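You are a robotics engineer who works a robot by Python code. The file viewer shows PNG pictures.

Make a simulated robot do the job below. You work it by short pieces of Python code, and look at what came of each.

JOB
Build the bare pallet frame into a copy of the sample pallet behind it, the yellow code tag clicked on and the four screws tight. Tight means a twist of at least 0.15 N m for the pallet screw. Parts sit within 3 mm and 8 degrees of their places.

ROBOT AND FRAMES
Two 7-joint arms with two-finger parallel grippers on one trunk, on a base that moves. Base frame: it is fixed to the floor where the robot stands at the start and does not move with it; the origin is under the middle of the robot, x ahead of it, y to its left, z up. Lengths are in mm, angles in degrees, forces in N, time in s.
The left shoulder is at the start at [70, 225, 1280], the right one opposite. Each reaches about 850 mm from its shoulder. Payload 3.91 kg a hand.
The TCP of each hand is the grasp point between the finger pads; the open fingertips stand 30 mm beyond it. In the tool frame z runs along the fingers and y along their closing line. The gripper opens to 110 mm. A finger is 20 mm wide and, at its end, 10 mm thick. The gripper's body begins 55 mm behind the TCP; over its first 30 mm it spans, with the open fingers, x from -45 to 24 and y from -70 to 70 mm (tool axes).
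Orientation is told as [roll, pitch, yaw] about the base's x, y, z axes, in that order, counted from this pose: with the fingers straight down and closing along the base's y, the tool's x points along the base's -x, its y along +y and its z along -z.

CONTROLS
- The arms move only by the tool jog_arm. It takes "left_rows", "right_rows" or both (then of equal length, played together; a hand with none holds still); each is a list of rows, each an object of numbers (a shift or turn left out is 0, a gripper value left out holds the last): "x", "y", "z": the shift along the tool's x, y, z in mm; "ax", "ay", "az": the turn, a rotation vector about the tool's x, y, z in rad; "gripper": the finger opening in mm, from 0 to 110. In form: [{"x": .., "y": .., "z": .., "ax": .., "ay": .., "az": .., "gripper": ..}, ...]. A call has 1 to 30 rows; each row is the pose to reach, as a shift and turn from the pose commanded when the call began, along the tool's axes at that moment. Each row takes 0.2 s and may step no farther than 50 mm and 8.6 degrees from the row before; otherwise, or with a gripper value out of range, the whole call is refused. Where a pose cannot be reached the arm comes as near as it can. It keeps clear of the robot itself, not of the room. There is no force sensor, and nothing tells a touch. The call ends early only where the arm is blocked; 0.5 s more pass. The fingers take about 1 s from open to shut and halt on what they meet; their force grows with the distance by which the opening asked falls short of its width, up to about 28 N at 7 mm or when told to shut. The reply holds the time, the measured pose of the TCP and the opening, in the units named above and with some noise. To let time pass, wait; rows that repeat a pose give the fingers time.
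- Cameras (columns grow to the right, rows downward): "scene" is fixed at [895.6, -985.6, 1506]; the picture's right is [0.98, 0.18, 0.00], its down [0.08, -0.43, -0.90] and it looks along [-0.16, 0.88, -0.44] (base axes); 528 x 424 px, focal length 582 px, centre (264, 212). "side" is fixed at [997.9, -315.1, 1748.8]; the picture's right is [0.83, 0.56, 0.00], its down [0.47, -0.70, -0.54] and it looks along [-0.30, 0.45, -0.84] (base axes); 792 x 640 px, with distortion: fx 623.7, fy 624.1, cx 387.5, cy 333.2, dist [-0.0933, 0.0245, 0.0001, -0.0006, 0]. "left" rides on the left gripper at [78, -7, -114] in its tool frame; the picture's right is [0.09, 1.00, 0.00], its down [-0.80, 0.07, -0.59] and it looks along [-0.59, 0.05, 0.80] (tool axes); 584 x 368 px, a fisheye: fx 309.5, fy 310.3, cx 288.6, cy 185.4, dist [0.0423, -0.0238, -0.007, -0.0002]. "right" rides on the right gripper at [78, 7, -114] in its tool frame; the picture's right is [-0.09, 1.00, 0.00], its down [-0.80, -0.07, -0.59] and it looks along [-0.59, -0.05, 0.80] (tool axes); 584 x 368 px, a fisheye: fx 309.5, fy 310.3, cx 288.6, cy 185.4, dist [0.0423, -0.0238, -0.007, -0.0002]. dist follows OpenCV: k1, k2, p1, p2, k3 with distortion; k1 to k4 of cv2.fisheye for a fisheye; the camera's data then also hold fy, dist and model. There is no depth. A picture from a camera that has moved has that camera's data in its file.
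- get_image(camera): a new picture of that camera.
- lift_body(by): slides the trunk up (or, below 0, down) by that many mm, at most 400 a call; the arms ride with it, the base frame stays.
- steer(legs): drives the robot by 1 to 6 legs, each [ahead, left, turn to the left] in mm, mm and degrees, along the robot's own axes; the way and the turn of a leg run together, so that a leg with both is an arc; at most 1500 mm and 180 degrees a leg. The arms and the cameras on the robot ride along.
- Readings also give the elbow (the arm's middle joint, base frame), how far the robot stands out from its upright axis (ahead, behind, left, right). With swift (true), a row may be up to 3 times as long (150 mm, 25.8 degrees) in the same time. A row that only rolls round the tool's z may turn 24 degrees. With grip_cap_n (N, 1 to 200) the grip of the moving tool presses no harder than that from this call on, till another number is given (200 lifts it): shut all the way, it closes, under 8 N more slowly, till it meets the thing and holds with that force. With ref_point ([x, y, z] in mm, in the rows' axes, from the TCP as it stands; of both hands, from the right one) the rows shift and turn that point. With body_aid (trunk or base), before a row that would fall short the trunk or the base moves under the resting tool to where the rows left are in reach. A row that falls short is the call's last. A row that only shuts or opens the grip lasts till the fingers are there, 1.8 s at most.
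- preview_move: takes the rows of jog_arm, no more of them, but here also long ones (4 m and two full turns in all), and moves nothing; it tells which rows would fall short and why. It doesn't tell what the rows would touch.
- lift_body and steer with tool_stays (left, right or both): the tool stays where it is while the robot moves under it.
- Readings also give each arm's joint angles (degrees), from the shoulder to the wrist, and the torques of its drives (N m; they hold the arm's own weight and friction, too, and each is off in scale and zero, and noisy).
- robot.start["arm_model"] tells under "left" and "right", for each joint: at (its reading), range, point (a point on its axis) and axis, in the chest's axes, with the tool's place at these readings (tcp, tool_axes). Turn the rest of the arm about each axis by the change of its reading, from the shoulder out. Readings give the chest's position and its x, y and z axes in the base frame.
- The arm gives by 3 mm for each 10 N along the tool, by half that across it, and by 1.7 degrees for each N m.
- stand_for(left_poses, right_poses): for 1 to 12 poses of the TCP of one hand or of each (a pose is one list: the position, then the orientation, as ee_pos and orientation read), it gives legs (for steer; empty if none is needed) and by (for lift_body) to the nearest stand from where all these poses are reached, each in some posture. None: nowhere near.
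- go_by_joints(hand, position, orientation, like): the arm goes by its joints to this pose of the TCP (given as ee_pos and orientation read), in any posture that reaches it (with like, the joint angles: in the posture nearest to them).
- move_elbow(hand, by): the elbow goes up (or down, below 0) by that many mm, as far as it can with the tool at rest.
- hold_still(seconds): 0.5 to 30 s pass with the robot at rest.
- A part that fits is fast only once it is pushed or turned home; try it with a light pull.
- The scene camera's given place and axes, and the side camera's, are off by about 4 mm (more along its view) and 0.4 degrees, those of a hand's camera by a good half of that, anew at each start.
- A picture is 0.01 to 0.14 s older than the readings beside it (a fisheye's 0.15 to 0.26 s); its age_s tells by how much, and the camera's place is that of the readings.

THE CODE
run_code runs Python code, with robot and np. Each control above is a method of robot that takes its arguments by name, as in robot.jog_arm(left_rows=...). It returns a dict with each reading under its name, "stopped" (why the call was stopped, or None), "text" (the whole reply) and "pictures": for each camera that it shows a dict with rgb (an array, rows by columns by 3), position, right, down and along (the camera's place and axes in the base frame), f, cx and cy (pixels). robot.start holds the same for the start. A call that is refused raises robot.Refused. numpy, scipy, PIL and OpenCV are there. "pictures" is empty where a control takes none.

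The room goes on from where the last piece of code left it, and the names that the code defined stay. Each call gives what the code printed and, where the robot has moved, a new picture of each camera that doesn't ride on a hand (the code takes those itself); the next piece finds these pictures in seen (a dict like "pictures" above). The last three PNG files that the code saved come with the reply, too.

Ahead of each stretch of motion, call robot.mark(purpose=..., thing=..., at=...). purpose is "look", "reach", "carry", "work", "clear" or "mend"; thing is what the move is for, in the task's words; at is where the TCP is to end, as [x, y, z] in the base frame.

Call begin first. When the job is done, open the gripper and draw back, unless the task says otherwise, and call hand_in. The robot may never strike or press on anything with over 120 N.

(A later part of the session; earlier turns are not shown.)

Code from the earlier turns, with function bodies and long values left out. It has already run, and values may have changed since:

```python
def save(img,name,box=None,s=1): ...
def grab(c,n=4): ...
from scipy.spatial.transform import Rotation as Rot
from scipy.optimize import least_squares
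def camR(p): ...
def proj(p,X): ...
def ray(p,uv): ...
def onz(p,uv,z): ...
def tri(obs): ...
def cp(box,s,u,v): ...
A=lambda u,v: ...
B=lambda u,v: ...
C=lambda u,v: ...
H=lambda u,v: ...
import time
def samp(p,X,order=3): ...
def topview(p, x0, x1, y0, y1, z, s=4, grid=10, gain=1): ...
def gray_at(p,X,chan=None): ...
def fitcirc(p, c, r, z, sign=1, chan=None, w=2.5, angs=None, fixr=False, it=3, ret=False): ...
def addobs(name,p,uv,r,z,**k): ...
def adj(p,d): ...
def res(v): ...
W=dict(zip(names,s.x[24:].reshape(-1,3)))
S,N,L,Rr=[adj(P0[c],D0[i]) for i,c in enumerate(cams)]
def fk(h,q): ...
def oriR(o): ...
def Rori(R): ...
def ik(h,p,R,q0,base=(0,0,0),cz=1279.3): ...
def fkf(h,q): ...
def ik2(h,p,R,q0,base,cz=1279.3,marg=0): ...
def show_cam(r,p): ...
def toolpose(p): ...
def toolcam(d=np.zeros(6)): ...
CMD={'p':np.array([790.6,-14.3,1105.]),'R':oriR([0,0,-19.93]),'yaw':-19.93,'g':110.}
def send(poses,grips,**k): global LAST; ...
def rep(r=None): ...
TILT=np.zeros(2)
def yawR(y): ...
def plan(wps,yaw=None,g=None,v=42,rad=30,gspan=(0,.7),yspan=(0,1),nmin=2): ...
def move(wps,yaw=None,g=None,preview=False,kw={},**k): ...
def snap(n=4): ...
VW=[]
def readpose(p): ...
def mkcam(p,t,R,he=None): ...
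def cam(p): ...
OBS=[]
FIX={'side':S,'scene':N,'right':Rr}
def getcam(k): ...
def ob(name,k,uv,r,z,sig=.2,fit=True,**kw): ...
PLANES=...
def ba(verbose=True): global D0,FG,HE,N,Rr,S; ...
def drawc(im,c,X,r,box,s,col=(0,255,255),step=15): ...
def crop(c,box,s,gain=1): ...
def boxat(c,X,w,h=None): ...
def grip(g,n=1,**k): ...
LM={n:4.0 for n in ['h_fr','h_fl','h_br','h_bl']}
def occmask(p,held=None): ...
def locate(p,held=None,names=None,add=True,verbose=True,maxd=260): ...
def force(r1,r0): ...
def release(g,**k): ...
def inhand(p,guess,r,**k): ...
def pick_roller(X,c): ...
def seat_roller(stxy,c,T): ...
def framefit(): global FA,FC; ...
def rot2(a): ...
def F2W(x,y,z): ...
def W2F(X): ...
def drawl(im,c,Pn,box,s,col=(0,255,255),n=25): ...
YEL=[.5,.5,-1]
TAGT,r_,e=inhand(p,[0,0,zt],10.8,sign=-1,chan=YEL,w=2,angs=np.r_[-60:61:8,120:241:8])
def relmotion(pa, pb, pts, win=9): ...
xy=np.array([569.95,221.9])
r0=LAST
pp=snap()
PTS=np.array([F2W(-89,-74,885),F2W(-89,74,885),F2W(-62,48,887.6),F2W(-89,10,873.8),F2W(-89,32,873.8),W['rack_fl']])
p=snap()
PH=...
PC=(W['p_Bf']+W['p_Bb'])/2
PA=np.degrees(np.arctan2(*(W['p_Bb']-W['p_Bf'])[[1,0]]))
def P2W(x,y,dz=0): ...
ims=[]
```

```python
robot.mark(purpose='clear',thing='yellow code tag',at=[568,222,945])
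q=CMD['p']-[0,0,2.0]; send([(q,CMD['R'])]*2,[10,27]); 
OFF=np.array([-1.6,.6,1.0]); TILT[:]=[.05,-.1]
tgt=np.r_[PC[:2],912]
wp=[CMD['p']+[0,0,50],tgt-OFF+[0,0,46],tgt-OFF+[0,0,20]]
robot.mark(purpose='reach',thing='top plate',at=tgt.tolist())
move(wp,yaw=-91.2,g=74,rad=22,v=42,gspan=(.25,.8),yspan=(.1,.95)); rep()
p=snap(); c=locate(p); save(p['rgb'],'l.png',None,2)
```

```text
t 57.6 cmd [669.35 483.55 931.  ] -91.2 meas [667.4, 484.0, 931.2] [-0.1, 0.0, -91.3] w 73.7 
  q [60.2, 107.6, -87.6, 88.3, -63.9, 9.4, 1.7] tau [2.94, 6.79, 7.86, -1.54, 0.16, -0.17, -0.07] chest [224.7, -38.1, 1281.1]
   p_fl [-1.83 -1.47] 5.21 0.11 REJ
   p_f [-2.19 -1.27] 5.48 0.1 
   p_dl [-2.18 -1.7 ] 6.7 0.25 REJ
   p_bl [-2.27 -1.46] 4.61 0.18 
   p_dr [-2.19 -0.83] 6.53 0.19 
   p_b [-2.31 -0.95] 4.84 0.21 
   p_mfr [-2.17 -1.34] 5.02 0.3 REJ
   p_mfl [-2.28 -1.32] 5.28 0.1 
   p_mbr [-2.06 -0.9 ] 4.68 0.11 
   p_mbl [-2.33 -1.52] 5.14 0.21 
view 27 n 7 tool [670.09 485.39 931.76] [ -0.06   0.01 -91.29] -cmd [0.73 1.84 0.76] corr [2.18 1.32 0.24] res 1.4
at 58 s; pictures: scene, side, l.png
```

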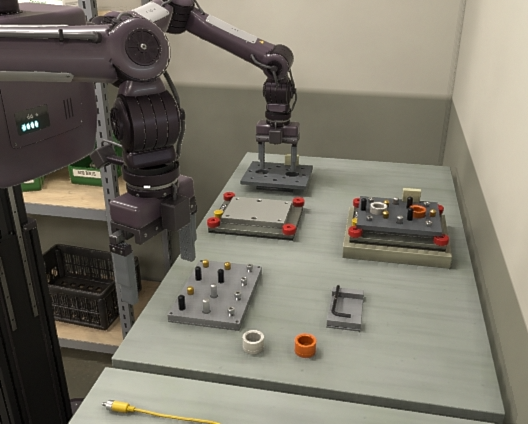

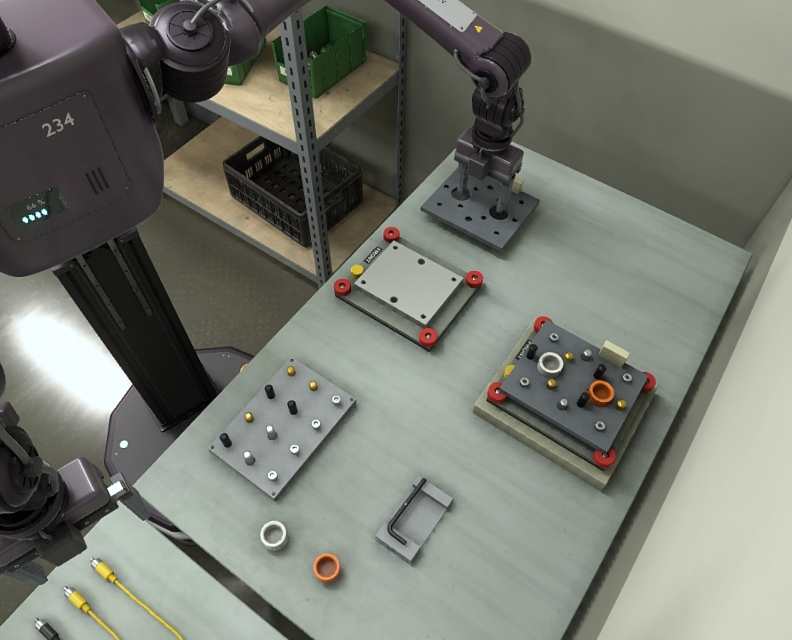

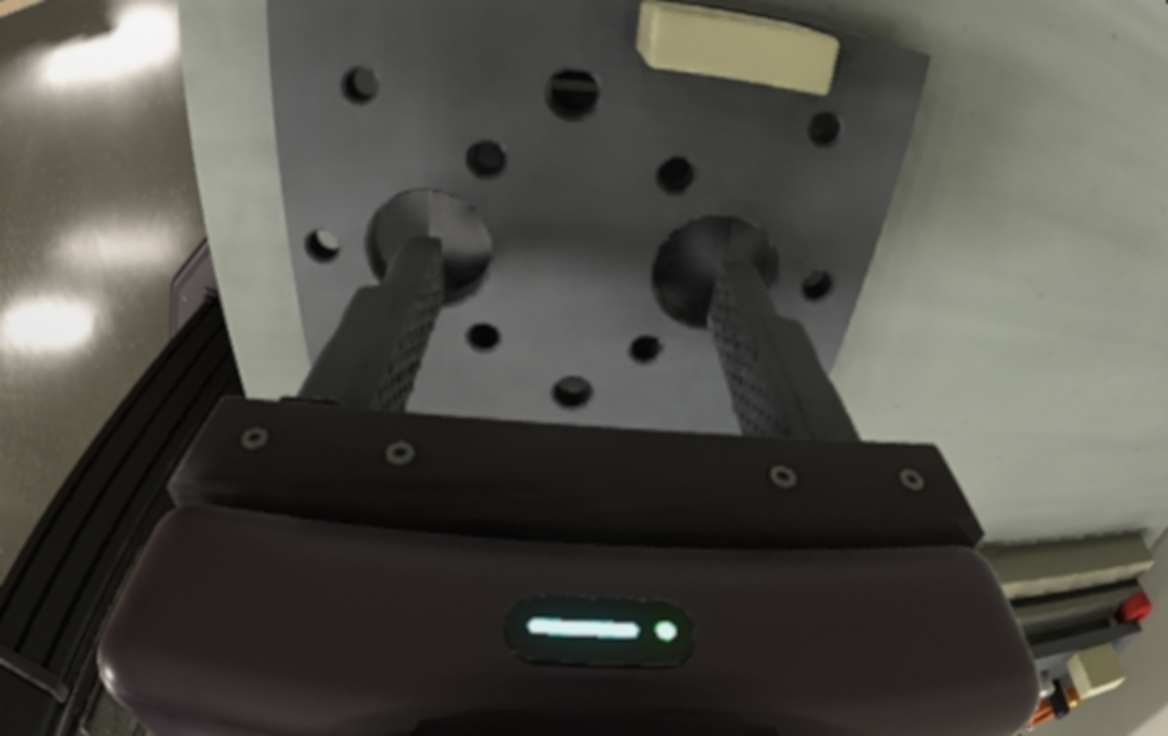

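```python
LM.update(p_fl=4.7,p_fr=4.7,p_bl=4.7,p_br=4.7,p_dl=6.5,p_dr=6.5,p_f=5.1,p_b=5.1,p_mfr=5.1,p_mfl=5.1,p_mbr=5.1,p_mbl=5.1)
k=len(VW)-1; c=cam(p)
for n in PH:
    if n in('p_fr','p_br'): continue
    ob(n,k,proj(c,W[n])[0],LM[n],W[n][2],w=1.8,sig=.3,**({'angs':np.r_[20:161:6]} if 'B' in n else {}))
t0=time.time(); ba(False); framefit(); print(time.time()-t0)
for kk in sorted({o[1] for o in OBS if not isinstance(o[1],str)}): print(kk,VW[kk]['pose'][0]-readpose(VW[kk])[0],end=' | ')
PC=(W['p_Bf']+W['p_Bb'])/2; PA=np.degrees(np.arctan2(*(W['p_b']-W['p_f'])[[1,0]])); print('\n',PC,PA); c=cam(p); print(c['t'],Rori(c['R']))
for n in PH: print(n,W[n],rot2(-PA)@(W[n]-PC)[:2],sum(o[0]==n for o in OBS))
save(p['rgb'],'a.png',(140,0,470,210),4)
```

```text
p_fl 27 [609.19 533.53 888.73] 5.21 0.15 [0.5 0.3]
p_bl 27 [733.03 530.56 888.74] 4.62 0.15 [-0.   0.4]
p_dr 27 [670.73 436.48 888.73] 6.53 0.19 [ 0.  -0.3]
p_dl 27 [665.07 531.86 888.74] 6.7 0.21 [0.1 0.9]
p_Bf 27 [626.6  484.97 888.72] 19.8 0.12 [1.6 0.2]
p_Bb 27 [710.39 482.27 888.73] 19.6 0.21 [0.6 1.6]
p_f 27 [592.73 485.87 888.74] 5.48 0.11 [-0.2  0.1]
p_b 27 [742.89 482.61 888.72] 4.87 0.23 [ 0.1 -0.3]
p_mfr 27 [641.51 456.31 888.73] 5.03 0.27 [0.  0.3]
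p_mfl 27 [642.92 513.3  888.72] 5.28 0.11 [-0.2  0.1]
p_mbr 27 [692.84 455.37 888.73] 4.69 0.1 [ 0.3 -0.3]
p_mbl 27 [694.03 511.96 888.74] 5.14 0.23 [-0.3  0.5]
rms 0.7 HE [ 0.27  1.85 -4.99  0.06  0.29  0.17] sd [0.21 0.48 0.9  0.08 0.06 0.05] finger [-0.41 -0.01  1.96] cam in tool [  79.49   -6.66 -119.11]
frame [655.86 252.61] -1.2282359557012748 124.05144610448855 95.95883591238432 889.4264964801869
35.1145966053009
0 [ 0.26  0.56 -0.27] | 1 [-0.24  0.15 -0.46] | 2 [1.71 0.55 0.08] | 3 [ 0.58 -0.65 -0.32] | 5 [0.18 0.2  0.35] | 6 [ 0.35 -0.56  0.03] | 7 [0.02 0.58 0.13] | 9 [-0.6  -0.02  0.13] | 10 [-0.17 -0.69 -0.22] | 11 [ 0.14 -0.03 -0.04] | 13 [-1.17 -1.85  0.34] | 14 [-0.05  0.48  1.16] | 15 [-0.65  0.5  -0.22] | 17 [-0.28  0.4   0.66] | 18 [0.38 0.   0.03] | 19 [-0.55 -0.29 -0.24] | 20 [-0.25  0.23  0.18] | 21 [ 0.2   0.18 -0.63] | 22 [-0.48 -0.45 -0.1 ] | 23 [-0.24 -0.39 -0.45] | 24 [-0.12 -0.56 -0.4 ] | 25 [0.43 0.17 0.46] | 26 [ 0.38 -0.21  0.13] | 27 [0.78 0.26 0.27] | 
 [666.64 483.82 890.38] -1.2415714550282828
[668.69 484.33 931.8 ] [ -0.06   0.02 -91.28]
p_fr [605.17 437.62 890.36] [-60.45 -47.52] 5
p_fl [607.71 533.44 890.35] [-60.    48.34] 5
p_br [729.31 434.77 890.36] [ 63.72 -47.67] 2
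p_bl [731.62 530.54 890.37] [63.95 48.13] 3
p_dr [669.45 436.19 890.31] [  3.84 -47.55] 3
p_dl [663.66 531.84 890.39] [-4.02 47.95] 4
p_Bf [624.61 484.89 890.3 ] [-42.05   0.16] 6
p_Bb [708.67 482.74 890.46] [42.05 -0.16] 5
p_f [591.58 485.71 890.39] [-75.09   0.27] 6
p_b [741.56 482.46 890.31] [74.94  0.27] 3
p_mfr [640.15 456.25 890.36] [-25.88 -28.13] 2
p_mfl [641.61 513.17 890.35] [-25.66  28.81] 3
p_mbr [691.44 455.15 890.32] [ 25.41 -28.12] 3
p_mbl [692.72 511.95 890.38] [25.46 28.69] 3
at 58 s; pictures: a.png
```

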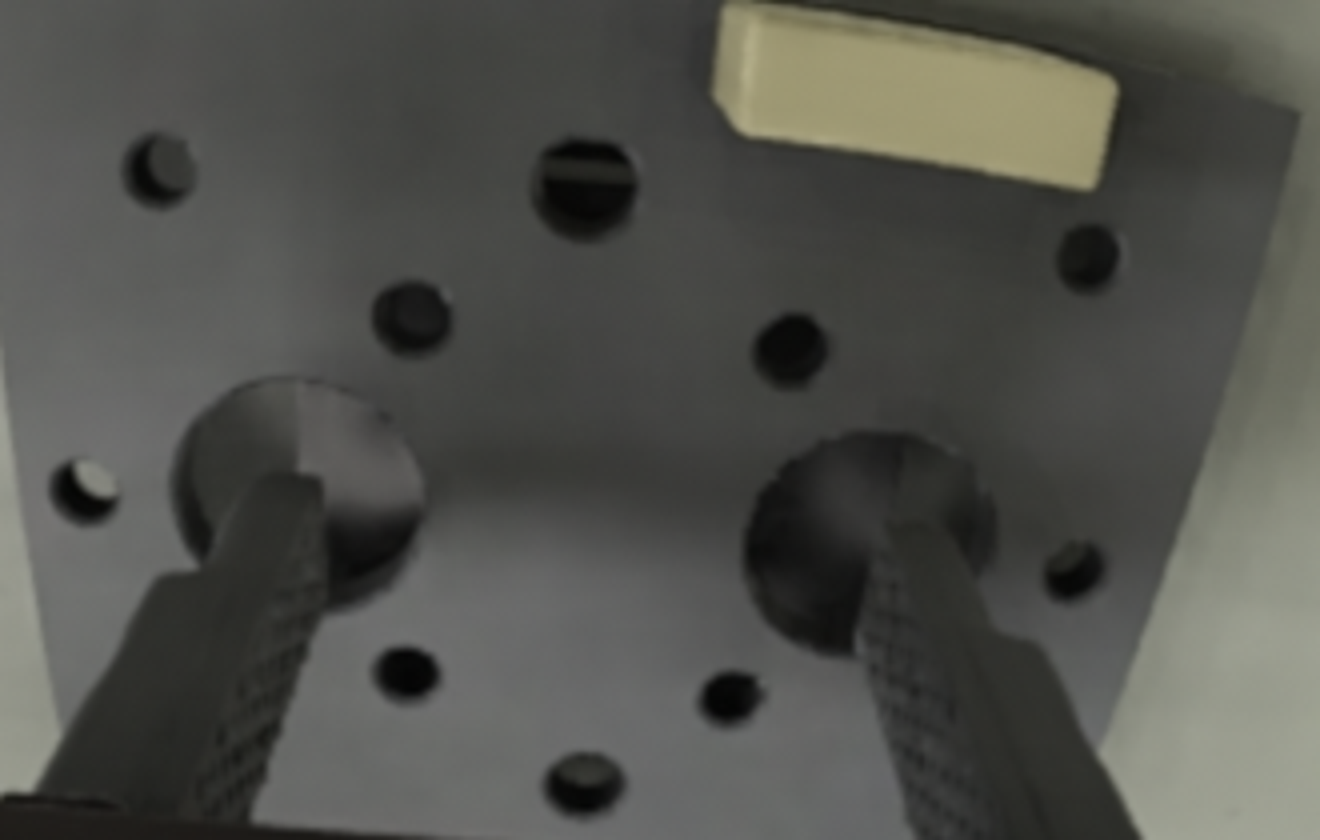

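```python
def prof(c,X0,dirv,along,n=15,L=16):
    s=np.arange(-3,L,0.25); out=0
    for a in np.linspace(-1,1,n): out=out+gray_at(c,X0+a*np.array(along)+s[:,None]*np.array(dirv))
    return s,out/n
def peaks(s,g,k=4):
    d=np.abs(np.gradient(g)); i=[j for j in range(1,len(d)-1) if d[j]>=d[j-1] and d[j]>d[j+1]]; i.sort(key=lambda j:-d[j]); return sorted((float(s[j]),round(float(np.gradient(g)[j]),1)) for j in i[:k])
ex=np.r_[rot2(PA)[:,0],0]; ey=np.r_[rot2(PA)[:,1],0]
for kk,x in((9,30),(9,70),(10,40),(13,-60)):
    print(kk,peaks(*prof(cam(VW[kk]),P2W(x,-74),[0,0,-1],ex*10)))
for kk in (13,14): print(kk,peaks(*prof(cam(VW[kk]),P2W(-86,-20),[0,0,-1],ey*20)))
print('scene',peaks(*prof(N,P2W(0,-74),[0,0,-1],ex*60)))
print('side',peaks(*prof(S,P2W(0,-74),[0,0,-1],ex*60)))
c=cam(p)
print('edges',peaks(*prof(c,P2W(-83,30),-ex,ey*20,L=8),2),peaks(*prof(c,P2W(86,30),ex,ey*20,L=8),2))
print('tab base',[rot2(-PA)@(onz(c,cp((140,0),4,*uv),PC[2])[0]-PC)[:2] for uv in[(742,134),(1094,190)]])
for z in (28,30,32): print(z,[rot2(-PA)@(onz(c,cp((140,0),4,*uv),PC[2]+z)[0]-PC)[:2] for uv in[(750,15),(1118,88),(724,2)]])
```

```text
9 [(0.0, -3.5), (4.75, -0.1), (10.0, -2.2), (13.0, 0.3)]
9 [(0.25, -3.3), (3.0, 0.2), (10.25, -0.7), (14.0, 0.3)]
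10 [(-2.25, 0.2), (0.0, -4.3), (2.25, 0.3), (10.25, -2.1)]
13 [(0.0, -2.2), (7.25, -0.2), (9.5, 0.2), (13.5, 0.2)]
13 [(-0.75, -1.2), (6.0, -0.1), (11.0, 0.1), (12.75, -0.1)]
14 [(-1.0, -1.4), (9.0, -0.3), (11.25, 0.2), (13.25, 0.3)]
scene [(-0.5, -3.4), (4.75, 0.5), (9.25, -2.0), (13.0, 0.4)]
side [(0.25, -3.3), (4.25, 0.5), (9.75, -1.2), (14.75, 0.3)]
edges [(1.5, -0.4), (3.0, 9.3)] [(3.0, -0.2), (4.5, 5.0)]
tab base [array([14.99, 57.36]), array([62.59, 57.51])]
28 [array([10.88, 73.91]), array([51.16, 73.2 ]), array([ 8.12, 74.93])]
30 [array([10.65, 74.  ]), array([50.32, 73.3 ]), array([ 7.93, 75.  ])]
32 [array([10.42, 74.09]), array([49.48, 73.4 ]), array([ 7.74, 75.08])]
at 58 s; pictures: none, as the robot has not moved
```

```python
off=c['t']-CMD['p']; print(off); off=np.array([-.7,.7,.8])
tg=np.r_[PC[:2],912.5]
move([np.r_[tg[:2],926]-off,tg-off],v=9,rad=3); rep(); r0=LAST
grip(40); rep(); print(force(LAST,r0))
p=snap(); c=locate(p,verbose=True); save(p['rgb'],'l.png',None,2)
```

```text
[-0.67  0.77  0.8 ]
t 58.7 cmd [667.34 483.12 911.7 ] -91.2 meas [666.0, 484.9, 912.2] [-0.1, -0.1, -91.3] w 73.7 
  q [59.2, 106.4, -90.3, 87.5, -60.2, 9.5, 2.3] tau [2.57, 6.81, 7.52, -2.06, 0.18, 0.01, -0.16] chest [224.8, -38.1, 1281.1]
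t 59.7 cmd [667.34 483.12 911.7 ] -91.2 meas [665.7, 484.4, 912.1] [-0.1, -0.1, -91.2] w 52.3 
  q [59.2, 106.4, -90.3, 87.7, -60.2, 9.5, 2.5] tau [2.9, 6.81, 7.5, -1.35, -0.08, 0.09, -0.13] chest [224.8, -38.0, 1281.1]
(array([-1.25, -1.99,  1.58]), array([ 0.28, -0.06,  0.03]))
   p_fl [-2.39 -1.14] 5.24 0.12 
   p_f [-2.56 -1.52] 5.42 0.12 
   p_dl [-2.33 -0.8 ] 6.91 0.2 
   p_bl [-1.97 -0.47] 4.48 0.11 
   p_b [-1.85 -0.68] 4.82 0.2 
   p_mfl [-2.26 -0.75] 5.34 0.19 
   p_mbl [-2.2  -0.82] 5.07 0.21 
view 28 n 7 tool [667.09 484.46 912.13] [ -0.15  -0.1  -91.26] -cmd [-0.25  1.34  0.43] corr [ 2.15  0.66 -0.48] res 2.1
at 60 s; pictures: scene, side, l.png
```

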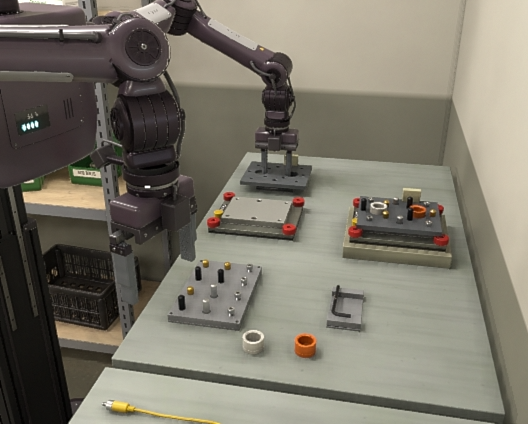

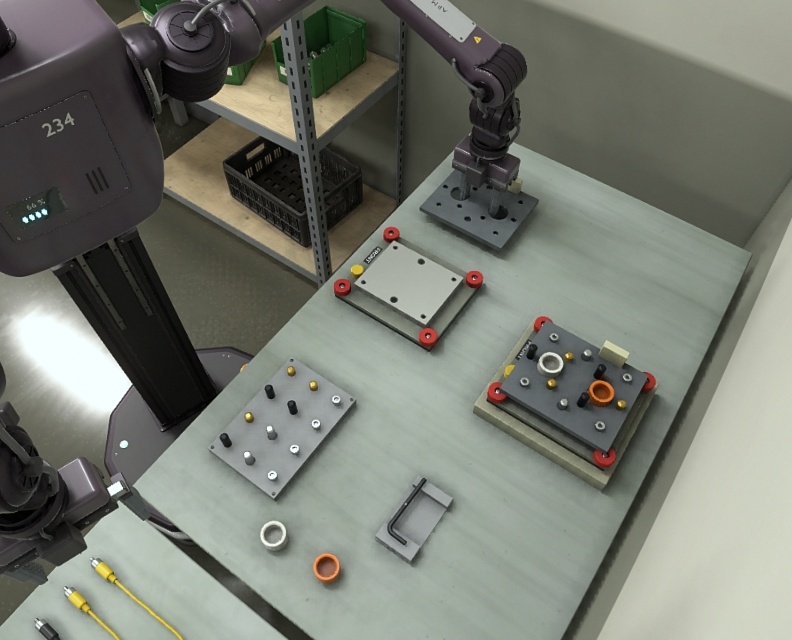

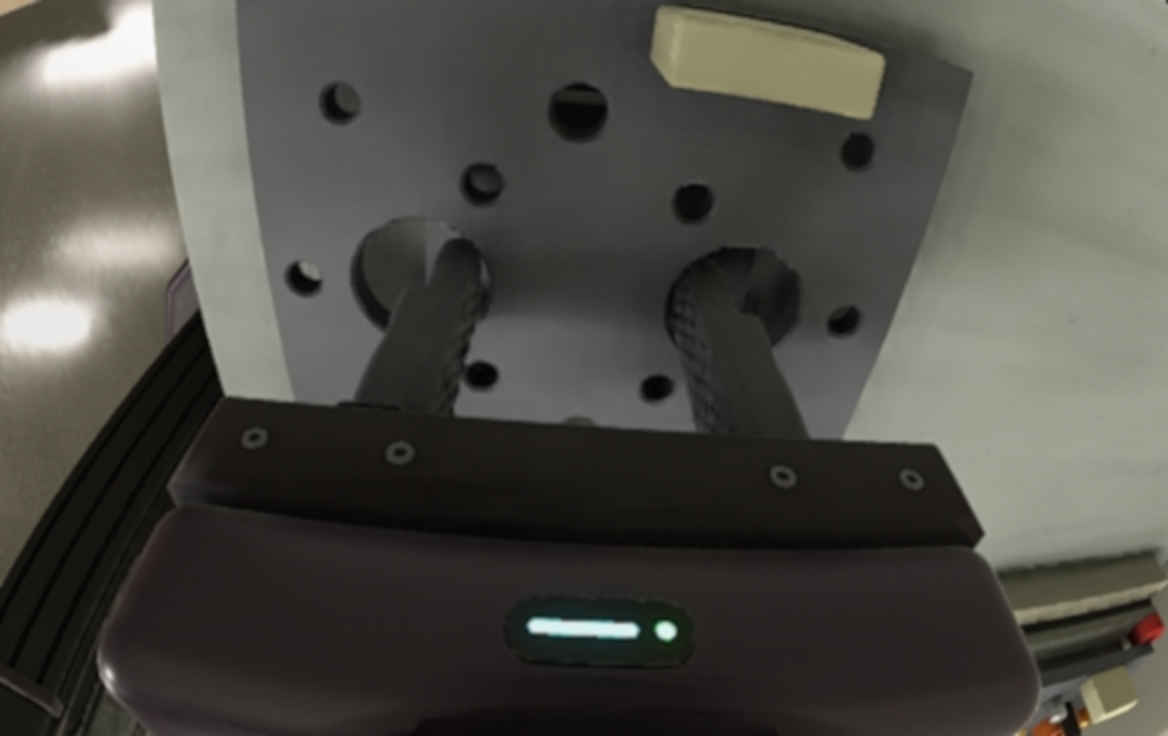

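```python
OBS[:]=[o for o in OBS if o[1]!=len(VW)-1]
for n in PH: LM.pop(n,None)
PM_={'s_fr':(-62,-48,4.8),'s_fl':(-62,48,4.8),'s_br':(62,-48,4.8),'s_bl':(62,48,4.8),'d_r':(2,-48,6.6),'d_l':(-6,48,6.6),'B_f':(-44,0,18.6),'B_b':(40,0,18.6),
     'n_f':(-77,0,5.2),'n_b':(73,0,5.2),'n_fr':(-27.5,-28.58,5.2),'n_fl':(-27.5,28.58,5.2),'n_br':(23.5,-28.58,5.2),'n_bl':(23.5,28.58,5.2)}
def platefit(c,pc,pa,names=None,held=None,tiltsd=1.,zsd=1.,verbose=True,m=None):
    # pose of the plate (centre of top face, angle) in camera c's frame of reference
    m=occmask(c,held) if m is None else m; a=np.radians(np.arange(0,360,30)); v=np.zeros(6)
    def pts(v,ns): return np.array(pc)+v[:3]+np.array([[*PM_[n][:2],0] for n in ns])@(Rot.from_rotvec(np.radians([v[3],v[4],0]))*Rot.from_euler('z',pa+v[5],degrees=True)).as_matrix().T
    for it in range(2):
        got=[]
        for n in (names or [n for n in PM_ if n[0]!='B']):
            X=pts(v,[n])[0]; r_=PM_[n][2]; u=proj(c,X+np.stack([np.cos(a),np.sin(a),0*a],1)*(r_+1))
            if u.min()<1 or u[:,0].max()>582 or u[:,1].max()>366 or m[u[:,1].astype(int),u[:,0].astype(int)].any(): continue
            Xf,rf,e=fitcirc(c,X,r_,X[2],w=2.2 if it==0 else 1.4,it=4)
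            if e<.3 and abs(rf-r_)<.8 and np.linalg.norm(Xf-X)<3.5: got.append((n,proj(c,Xf)[0],rf))
        ns=[g[0] for g in got]; U=np.array([g[1] for g in got])
        s=least_squares(lambda v:np.r_[((proj(c,pts(v,ns))-U)/.35).ravel(),v[2]/zsd,v[3:5]/tiltsd],v,loss='soft_l1'); v=s.x
    if verbose: print('plate',np.array(pc)+v[:3],'ang %.2f'%(pa+v[5]),'tilt',v[3:5],ns,'res',np.abs(s.fun[:-3]).max().round(1))
    return np.array(pc)+v[:3],pa+v[5],v[3:5]
p.pop('pose'); c=cam(p)
pc,pa,tl=platefit(c,[c['t'][0]+2,c['t'][1],890.4],-1.24,tiltsd=.1,zsd=.7); print('rel',pc-c['t'],pa-Rori(c['R'])[2]); REL0=pc-c['t']
robot.mark(purpose='carry',thing='top plate',at=[654,253,922])
move([CMD['p']+[0,0,24]],v=9); rep(); print(force(LAST,r0))
p=snap(); c=cam(p); pc,pa,tl=platefit(c,c['t']+REL0,-1.24,tiltsd=2,zsd=3); print('rel',pc-c['t'],pa-Rori(c['R'])[2]); save(p['rgb'],'l.png',None,2)
```

```text
plate [666.46 483.26 890.84] ang -1.02 tilt [-0.    0.02] ['s_fl', 's_bl', 'd_l', 'n_f', 'n_b', 'n_fl', 'n_bl'] res 1.6
rel [  1.53  -0.54 -21.76] 90.14229178273105
t 61.0 cmd [667.34 483.12 935.7 ] -91.2 meas [666.2, 483.0, 937.8] [-0.2, -0.1, -91.3] w 52.3 
  q [59.6, 108.5, -86.5, 89.2, -64.6, 9.6, 1.8] tau [3.27, 7.22, 9.0, -1.98, 0.09, 0.01, -0.15] chest [225.1, -37.7, 1281.1]
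(array([ 0.32, -1.17,  4.99]), array([0.22, 0.17, 0.01]))
plate [667.56 482.93 915.32] ang -1.34 tilt [-0.55  0.47] ['s_fl', 's_bl', 'd_l', 'n_f', 'n_b', 'n_fl', 'n_bl'] res 3.5
rel [  1.48  -0.63 -21.9 ] 89.94660928433333
at 61 s; pictures: scene, side, l.png
```

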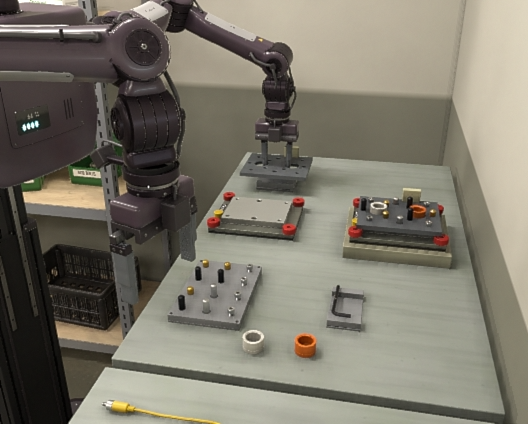

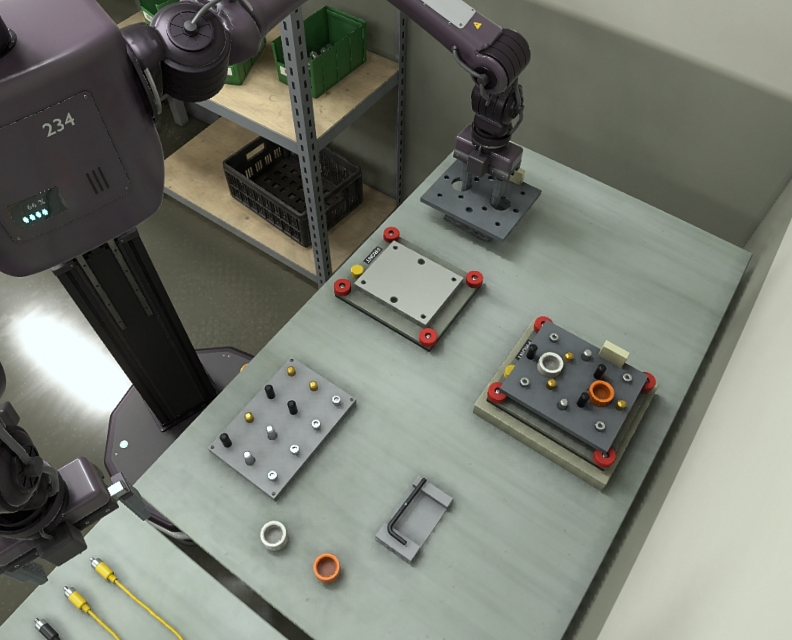

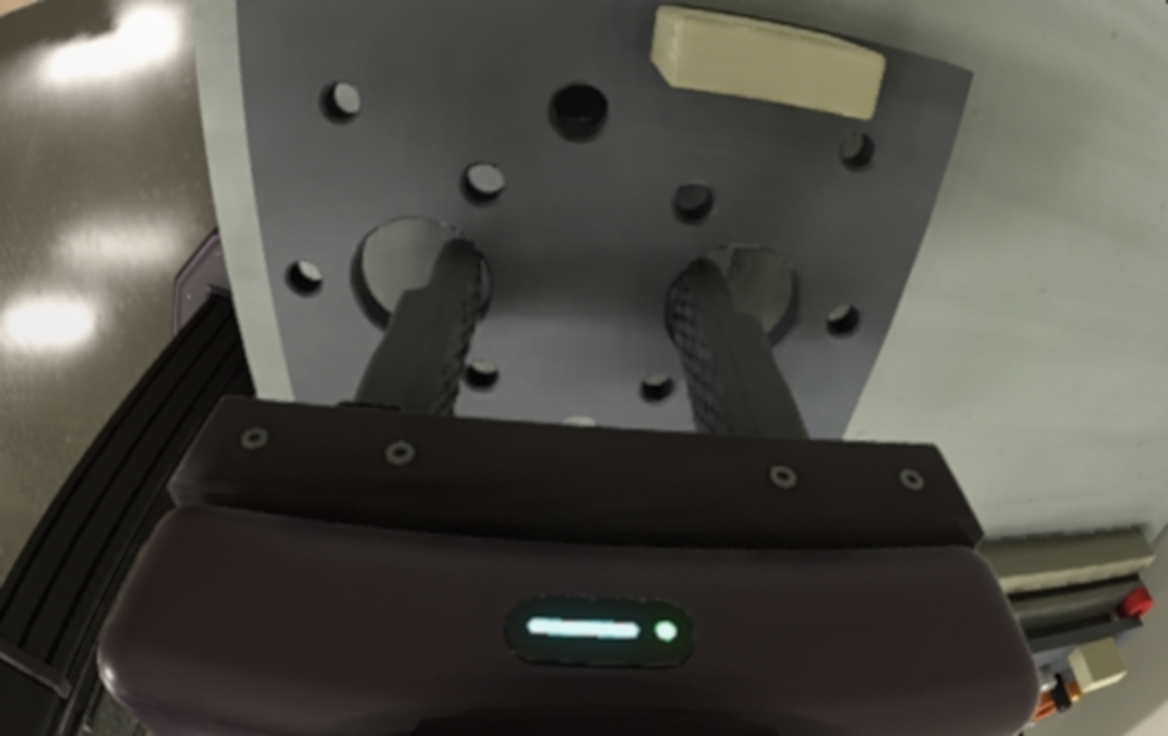

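```python
REL=np.array([1.5,-.6,-21.85]); OFF=np.array([-1.4,.4,1.2])
tg=np.r_[FC,889.4+10+4]-REL; print(tg)
move([tg-OFF+[0,0,14],tg-OFF],rad=14,v=32); rep()
p=snap(6); c=cam(p); pc,pa,tl=platefit(c,c['t']+REL,-1.24,tiltsd=.5,zsd=1); print('rel',pc-c['t'],pa-Rori(c['R'])[2],'to frame',W2F(pc),pa-FA); save(p['rgb'],'l.png',None,2)
```

```text
[654.36 253.21 925.25]
t 63.4 cmd [655.76 252.81 924.05] -91.2 meas [653.3, 254.1, 924.7] [-0.2, -0.1, -91.3] w 52.4 
  q [59.6, 97.3, -80.5, 120.7, -70.2, -7.1, 41.1] tau [6.21, 4.76, 8.59, 0.92, 0.12, -0.11, -0.13] chest [227.0, -38.6, 1276.7]
plate [654.87 253.21 903.22] ang -1.08 tilt [-0.52 -0.55] ['s_fl', 's_bl', 'd_l', 'n_b', 'n_fl', 'n_bl'] res 1.6
rel [  1.46  -0.53 -21.7 ] 90.18632049512276 to frame [-1.    0.59] 0.14642300627287508
at 63 s; pictures: scene, side, l.png
```

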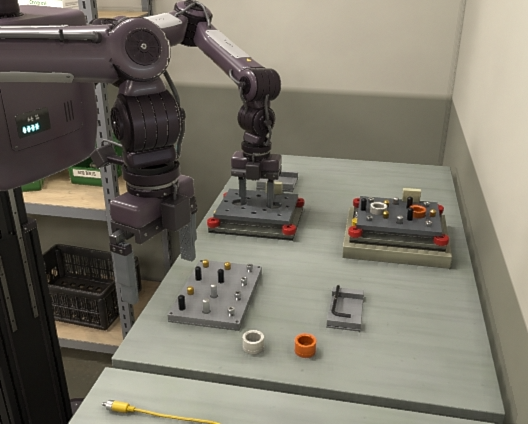

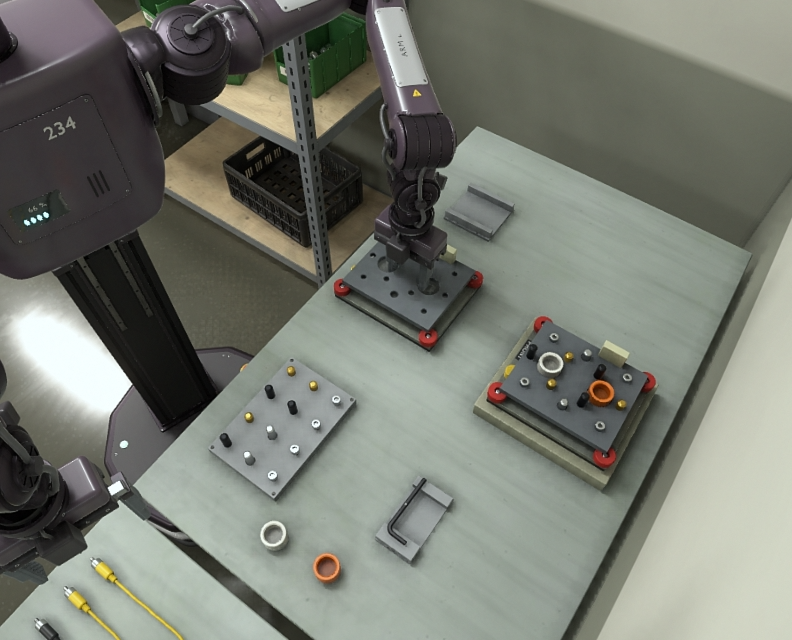

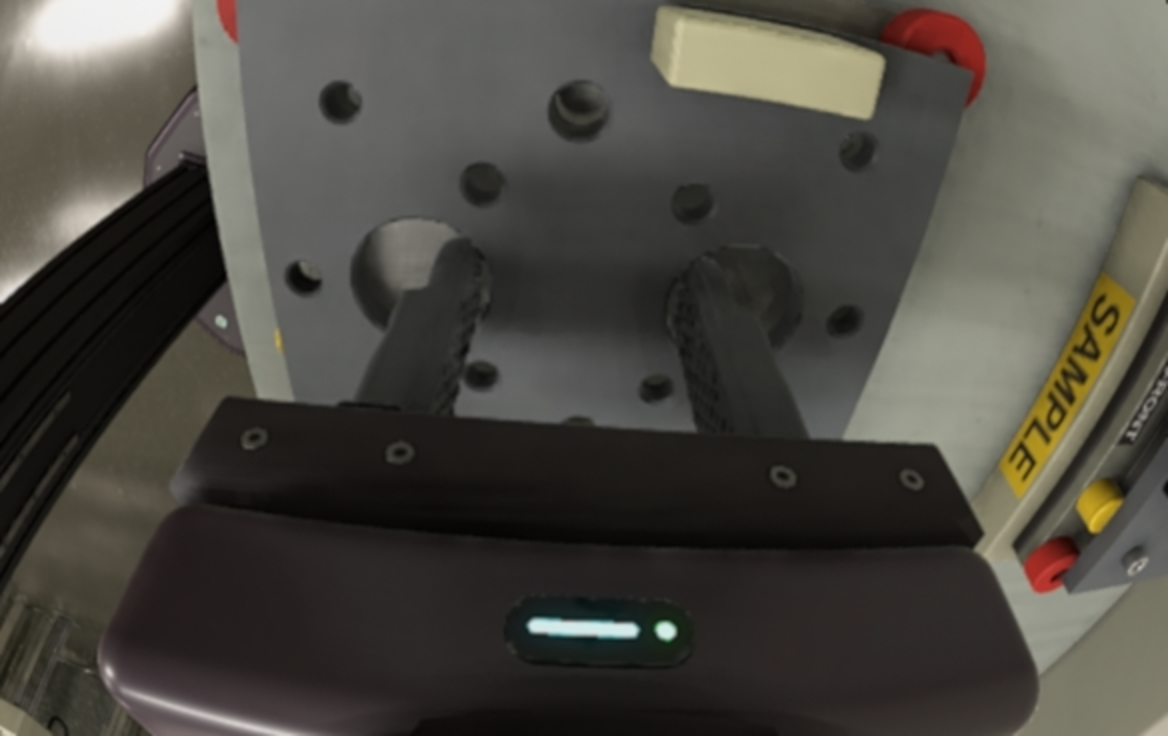

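```python
def stretch(im,lo=2,hi=98):
    a,b=np.percentile(im,[lo,hi]); return np.clip((im.astype(float)-a)/(b-a)*255,0,255).astype(np.uint8)
def holes_view(c,pc,pa,ns=('s_fl','d_l','s_bl'),name='a.png',draw=True):
    rows=[[],[]]
    for n in ns:
        x,y,r_=PM_[n]; Xp=np.r_[pc[:2]+rot2(pa)@[x,y],pc[2]]; b=boxat(c,Xp-[0,0,4],40); im=stretch(crop(c,b,10)); rows[0].append(im.copy())
        drawc(im,c,Xp,r_,b,10,(0,255,255),20); drawc(im,c,Xp-[0,0,10],r_,b,10,(255,255,0),20); drawc(im,c,F2W(x,y,889.4),6.2 if n[0]=='d' else 4.2,b,10,(255,0,0),20)
        rows[1].append(im)
    save(np.vstack([np.hstack(r) for r in rows]),name)
holes_view(c,pc,pa)
def sidecam(n=8):
    s=grab('side',n); q=dict(S); q['rgb']=s['rgb']; return q
def side_plate(q,z,ns):
    out=[]
    for n in ns:
        x,y,r_=PM_[n]; X,rf,e=fitcirc(q,F2W(x,y,z),r_,z,w=2.5); out.append(W2F(X)-[x,y]); print('  ',n,out[-1],round(rf,2),round(e,2))
    return np.array(out)
q=sidecam(); side_plate(q,pc[2],['s_fr','d_r','s_br','n_b','s_bl','n_fr','n_br'])
print('bare frame in the side camera')
for n in ['h_fr','d_r','h_br','h_bl']:
    X,rf,e=fitcirc(S,W[n],LM[n],889.4); print('  ',n,W2F(X),rf)
save(crop(q,(325,220,495,355),6),'b.png')
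```

```text
s_fr [-0.54  1.14] 4.4 0.1
   d_r [-0.42  0.97] 6.85 0.19
   s_br [-0.56  1.06] 4.78 0.12
   n_b [-0.12  0.52] 4.81 0.1
   s_bl [-0.57  0.83] 4.39 0.11
   n_fr [-0.47  0.8 ] 4.75 0.1
   n_br [-0.48  0.73] 4.82 0.19
bare frame in the side camera
   h_fr [-62.43 -48.07] 4.074416940266555
   d_r [  2.11 -48.21] 6.3504061928961075
   h_br [ 61.99 -48.2 ] 4.038382039438672
   h_bl [62.39 47.69] 3.768750713348277
at 63 s; pictures: a.png, b.png
```

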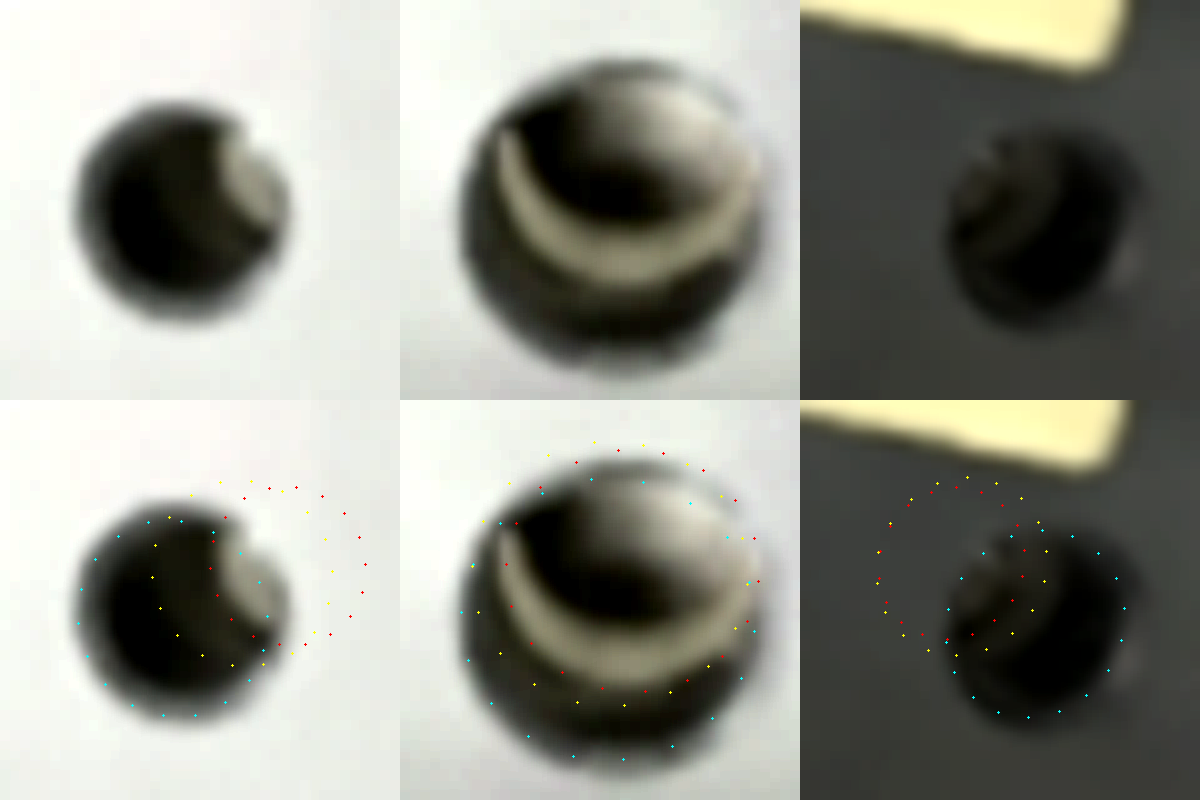

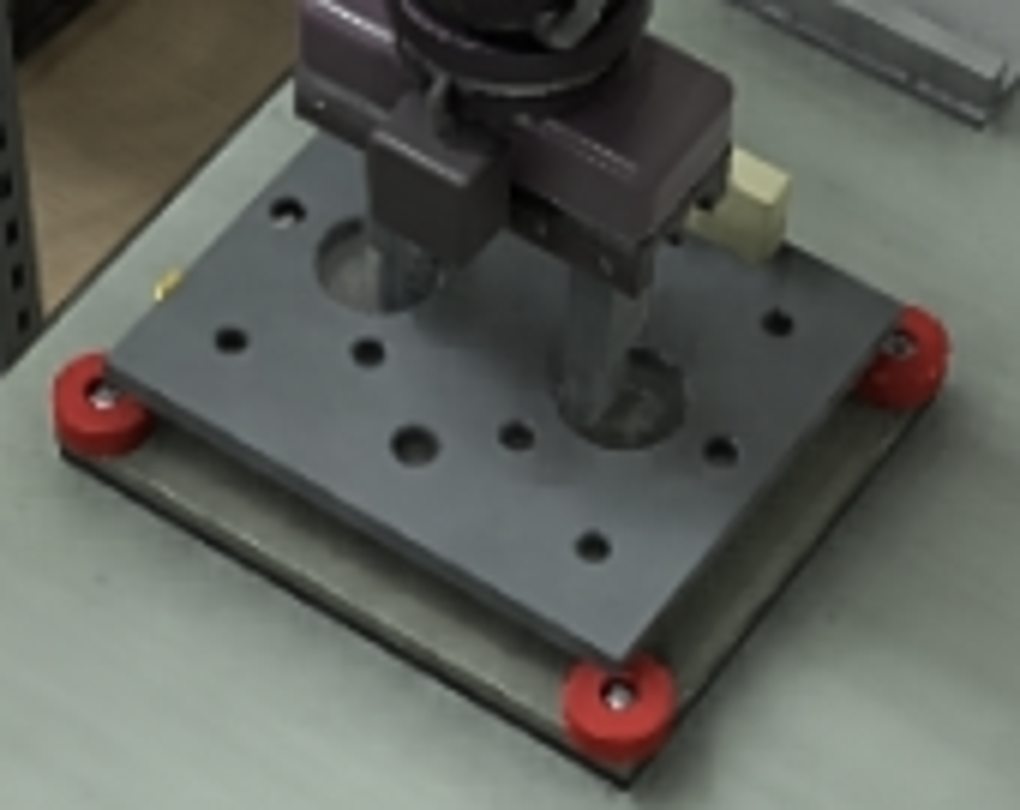

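```python
r0=LAST
q=CMD['p']+[.65,-.45,0]
move([q-[0,0,1.5],q-[0,0,4.2]],v=2.2,rad=.5); rep(); print(force(LAST,r0))
p=snap(8); c=cam(p); pc,pa,tl=platefit(c,np.r_[(c['t']+REL)[:2],899.4],-1.24,tiltsd=.1,zsd=.7); print('rel',pc-c['t'],'to frame',W2F(pc),pa-FA)
holes_view(c,pc,pa)
q=sidecam(); e=side_plate(q,899.4,['s_fr','d_r','s_br','n_b','s_bl','n_fr','n_br']); print(e.mean(0))
```

```text
t 64.1 cmd [656.41 252.36 919.85] -91.2 meas [653.3, 253.2, 920.5] [-0.2, -0.1, -91.3] w 52.4 
  q [59.3, 96.9, -80.7, 120.3, -69.7, -7.4, 41.0] tau [5.95, 5.39, 8.29, 0.9, -0.04, -0.05, -0.12] chest [227.1, -38.9, 1276.8]
(array([-0.97,  1.01,  0.19]), array([-0.18, -0.09,  0.01]))
plate [654.92 253.26 899.33] ang -1.26 tilt [-0.03 -0.05] ['s_fl', 's_bl', 'd_l', 'n_b', 'n_fl', 'n_bl'] res 3.0
rel [  1.58  -0.48 -21.96] to frame [-0.95  0.63] -0.030496612004290435
   s_fr [0.46 0.27] 4.63 0.29
   d_r [0.17 0.17] 6.38 0.25
   s_br [0.03 0.11] 4.54 0.23
   n_b [0.04 0.9 ] 5.2 0.28
   s_bl [0.55 0.19] 4.29 0.12
   n_fr [0.04 0.15] 4.57 0.13
   n_br [ 0.35 -0.17] 4.94 0.2
[0.23 0.23]
at 64 s; pictures: scene, side, a.png
```

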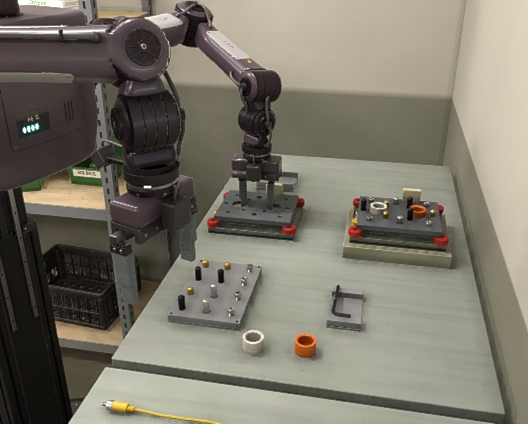

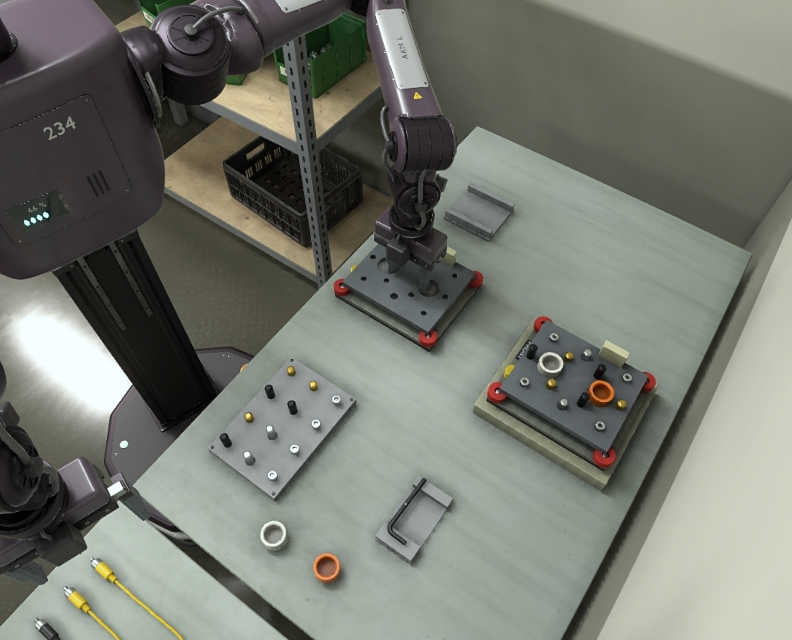

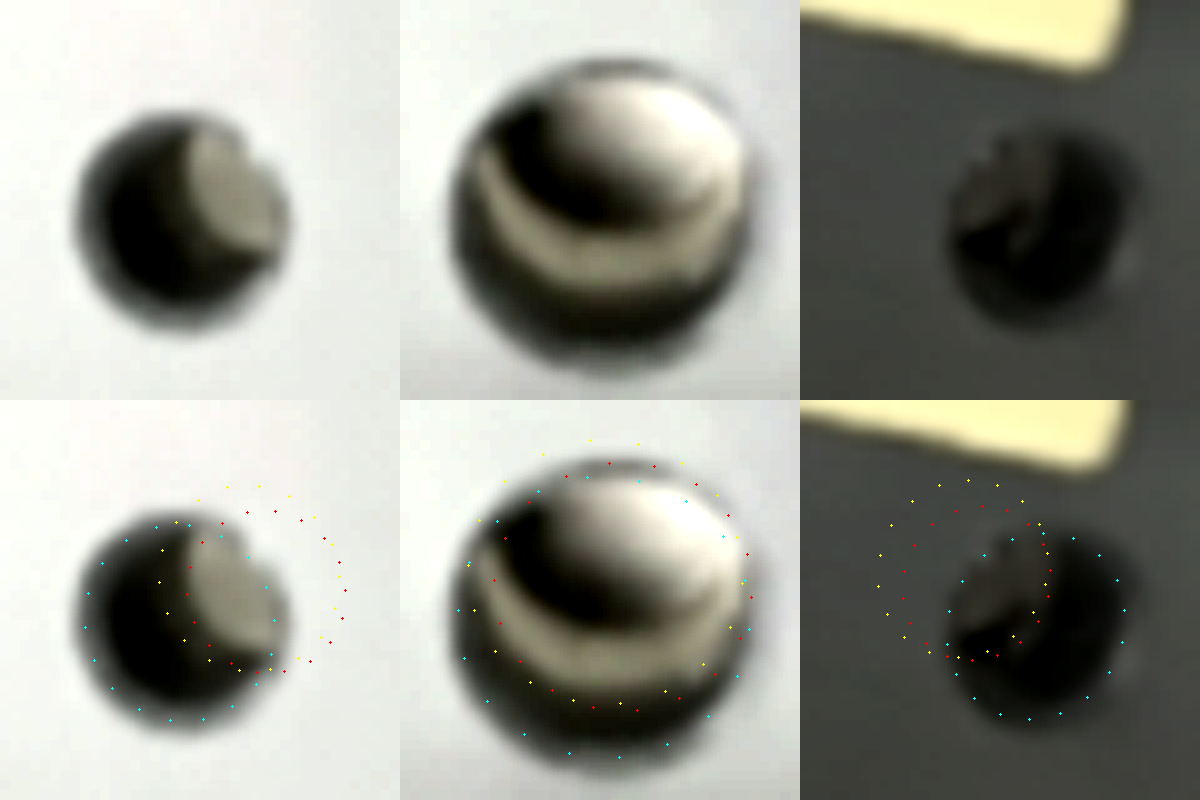

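```python
for n in ['h_fr','h_fl','h_br','h_bl','d_r','d_l']: LM.pop(n,None)
RC=np.mean([W[n] for n in['rack_fr','rack_fl','rack_br','rack_bl']],0); RA=np.degrees(np.arctan2(*(W['rack_br']+W['rack_bl']-W['rack_fr']-W['rack_fl'])[[1,0]])); print(RC,RA)
def R2W(x,y,dz=0): return np.r_[RC[:2]+rot2(RA)@[x,y],RC[2]+dz]
def W2R(X): return rot2(-RA)@(np.array(X[:2])-RC[:2])
print([W2R(W[n]) for n in['rack_fr','rack_fl','rack_br','rack_bl']])
P00={c_:FIX[c_] for c_ in FIX}
for nm,o in {'blk_top':[(S,B(294,170)),(N,C(192,510)),(Rr,cp((240,90),5,738,206))],'brass_top':[(S,B(214,283)),(N,C(161,591)),(Rr,cp((240,90),5,524,192))],
 'dowel_top':[(S,B(299,333)),(N,C(255,582)),(Rr,cp((240,90),5,526,383))],'dowel2_top':[(S,B(208,437)),(N,C(223,641)),(Rr,cp((240,90),5,326,393))],'screw_top':[(S,B(399,414)),(N,C(350,610)),(Rr,cp((240,90),5,512,502))]}.items():
    X,e=tri(o); print(nm,X,W2R(X),X[2]-RC[2])
robot.mark(purpose='clear',thing='top plate',at=[654,253,965])
q=CMD['p']-[0,0,.8]; send([(q,CMD['R'])]*2,[40,68])
OFF=np.array([-1.6,0,1.0]); TILT[:]=[.15,-.05]
tgt=R2W(0,-25,24.5+30-12)
wp=[CMD['p']+[0,0,50],tgt-OFF+[0,0,48],tgt-OFF+[0,0,22]]
move(wp+[tgt-OFF],yaw=-100,preview=True)
robot.mark(purpose='reach',thing='dowel pin',at=tgt.tolist())
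move(wp,yaw=-100,g=26,rad=22,v=44,gspan=(.25,.8),yspan=(.2,.9)); rep()
p=snap(); c=locate(p); save(p['rgb'],'l.png',None,2)
```

```text
[640.47 -74.93 875.6 ] -1.3476642657846116
[array([-61.12, -92.97]), array([-61.08,  92.97]), array([ 60.97, -93.03]), array([61.23, 93.03])]
blk_top [593.85 -48.43 900.92] [-47.24  25.39] 25.31635268804473
brass_top [593.15 -98.7  887.35] [-46.75 -24.88] 11.745814885957884
dowel_top [639.38 -99.69 899.33] [ -0.51 -24.78] 23.722468616881542
dowel2_top [ 638.01 -149.92  899.97] [ -0.7  -75.04] 24.369826044695856
screw_top [ 685.25 -100.93  888.91] [ 45.37 -24.94] 13.305893341066735
13 every row is in reach
t 68.4 cmd [641.49 -99.92 939.1 ] -100 meas [639.0, -98.0, 939.8] [0.1, 0.1, -99.8] w 26.6 
  q [97.4, 27.2, -112.9, 109.0, -69.4, -0.2, 90.6] tau [15.23, 0.49, 8.19, 0.05, 0.17, -0.12, -0.16] chest [227.3, -41.2, 1279.2]
view 32 n 0 tool [639.05 -98.53 939.5 ] [  0.11   0.05 -99.71] -cmd [-2.44  1.39  0.4 ] corr [0. 0. 0.] res None
at 68 s; pictures: scene, side, l.png
```

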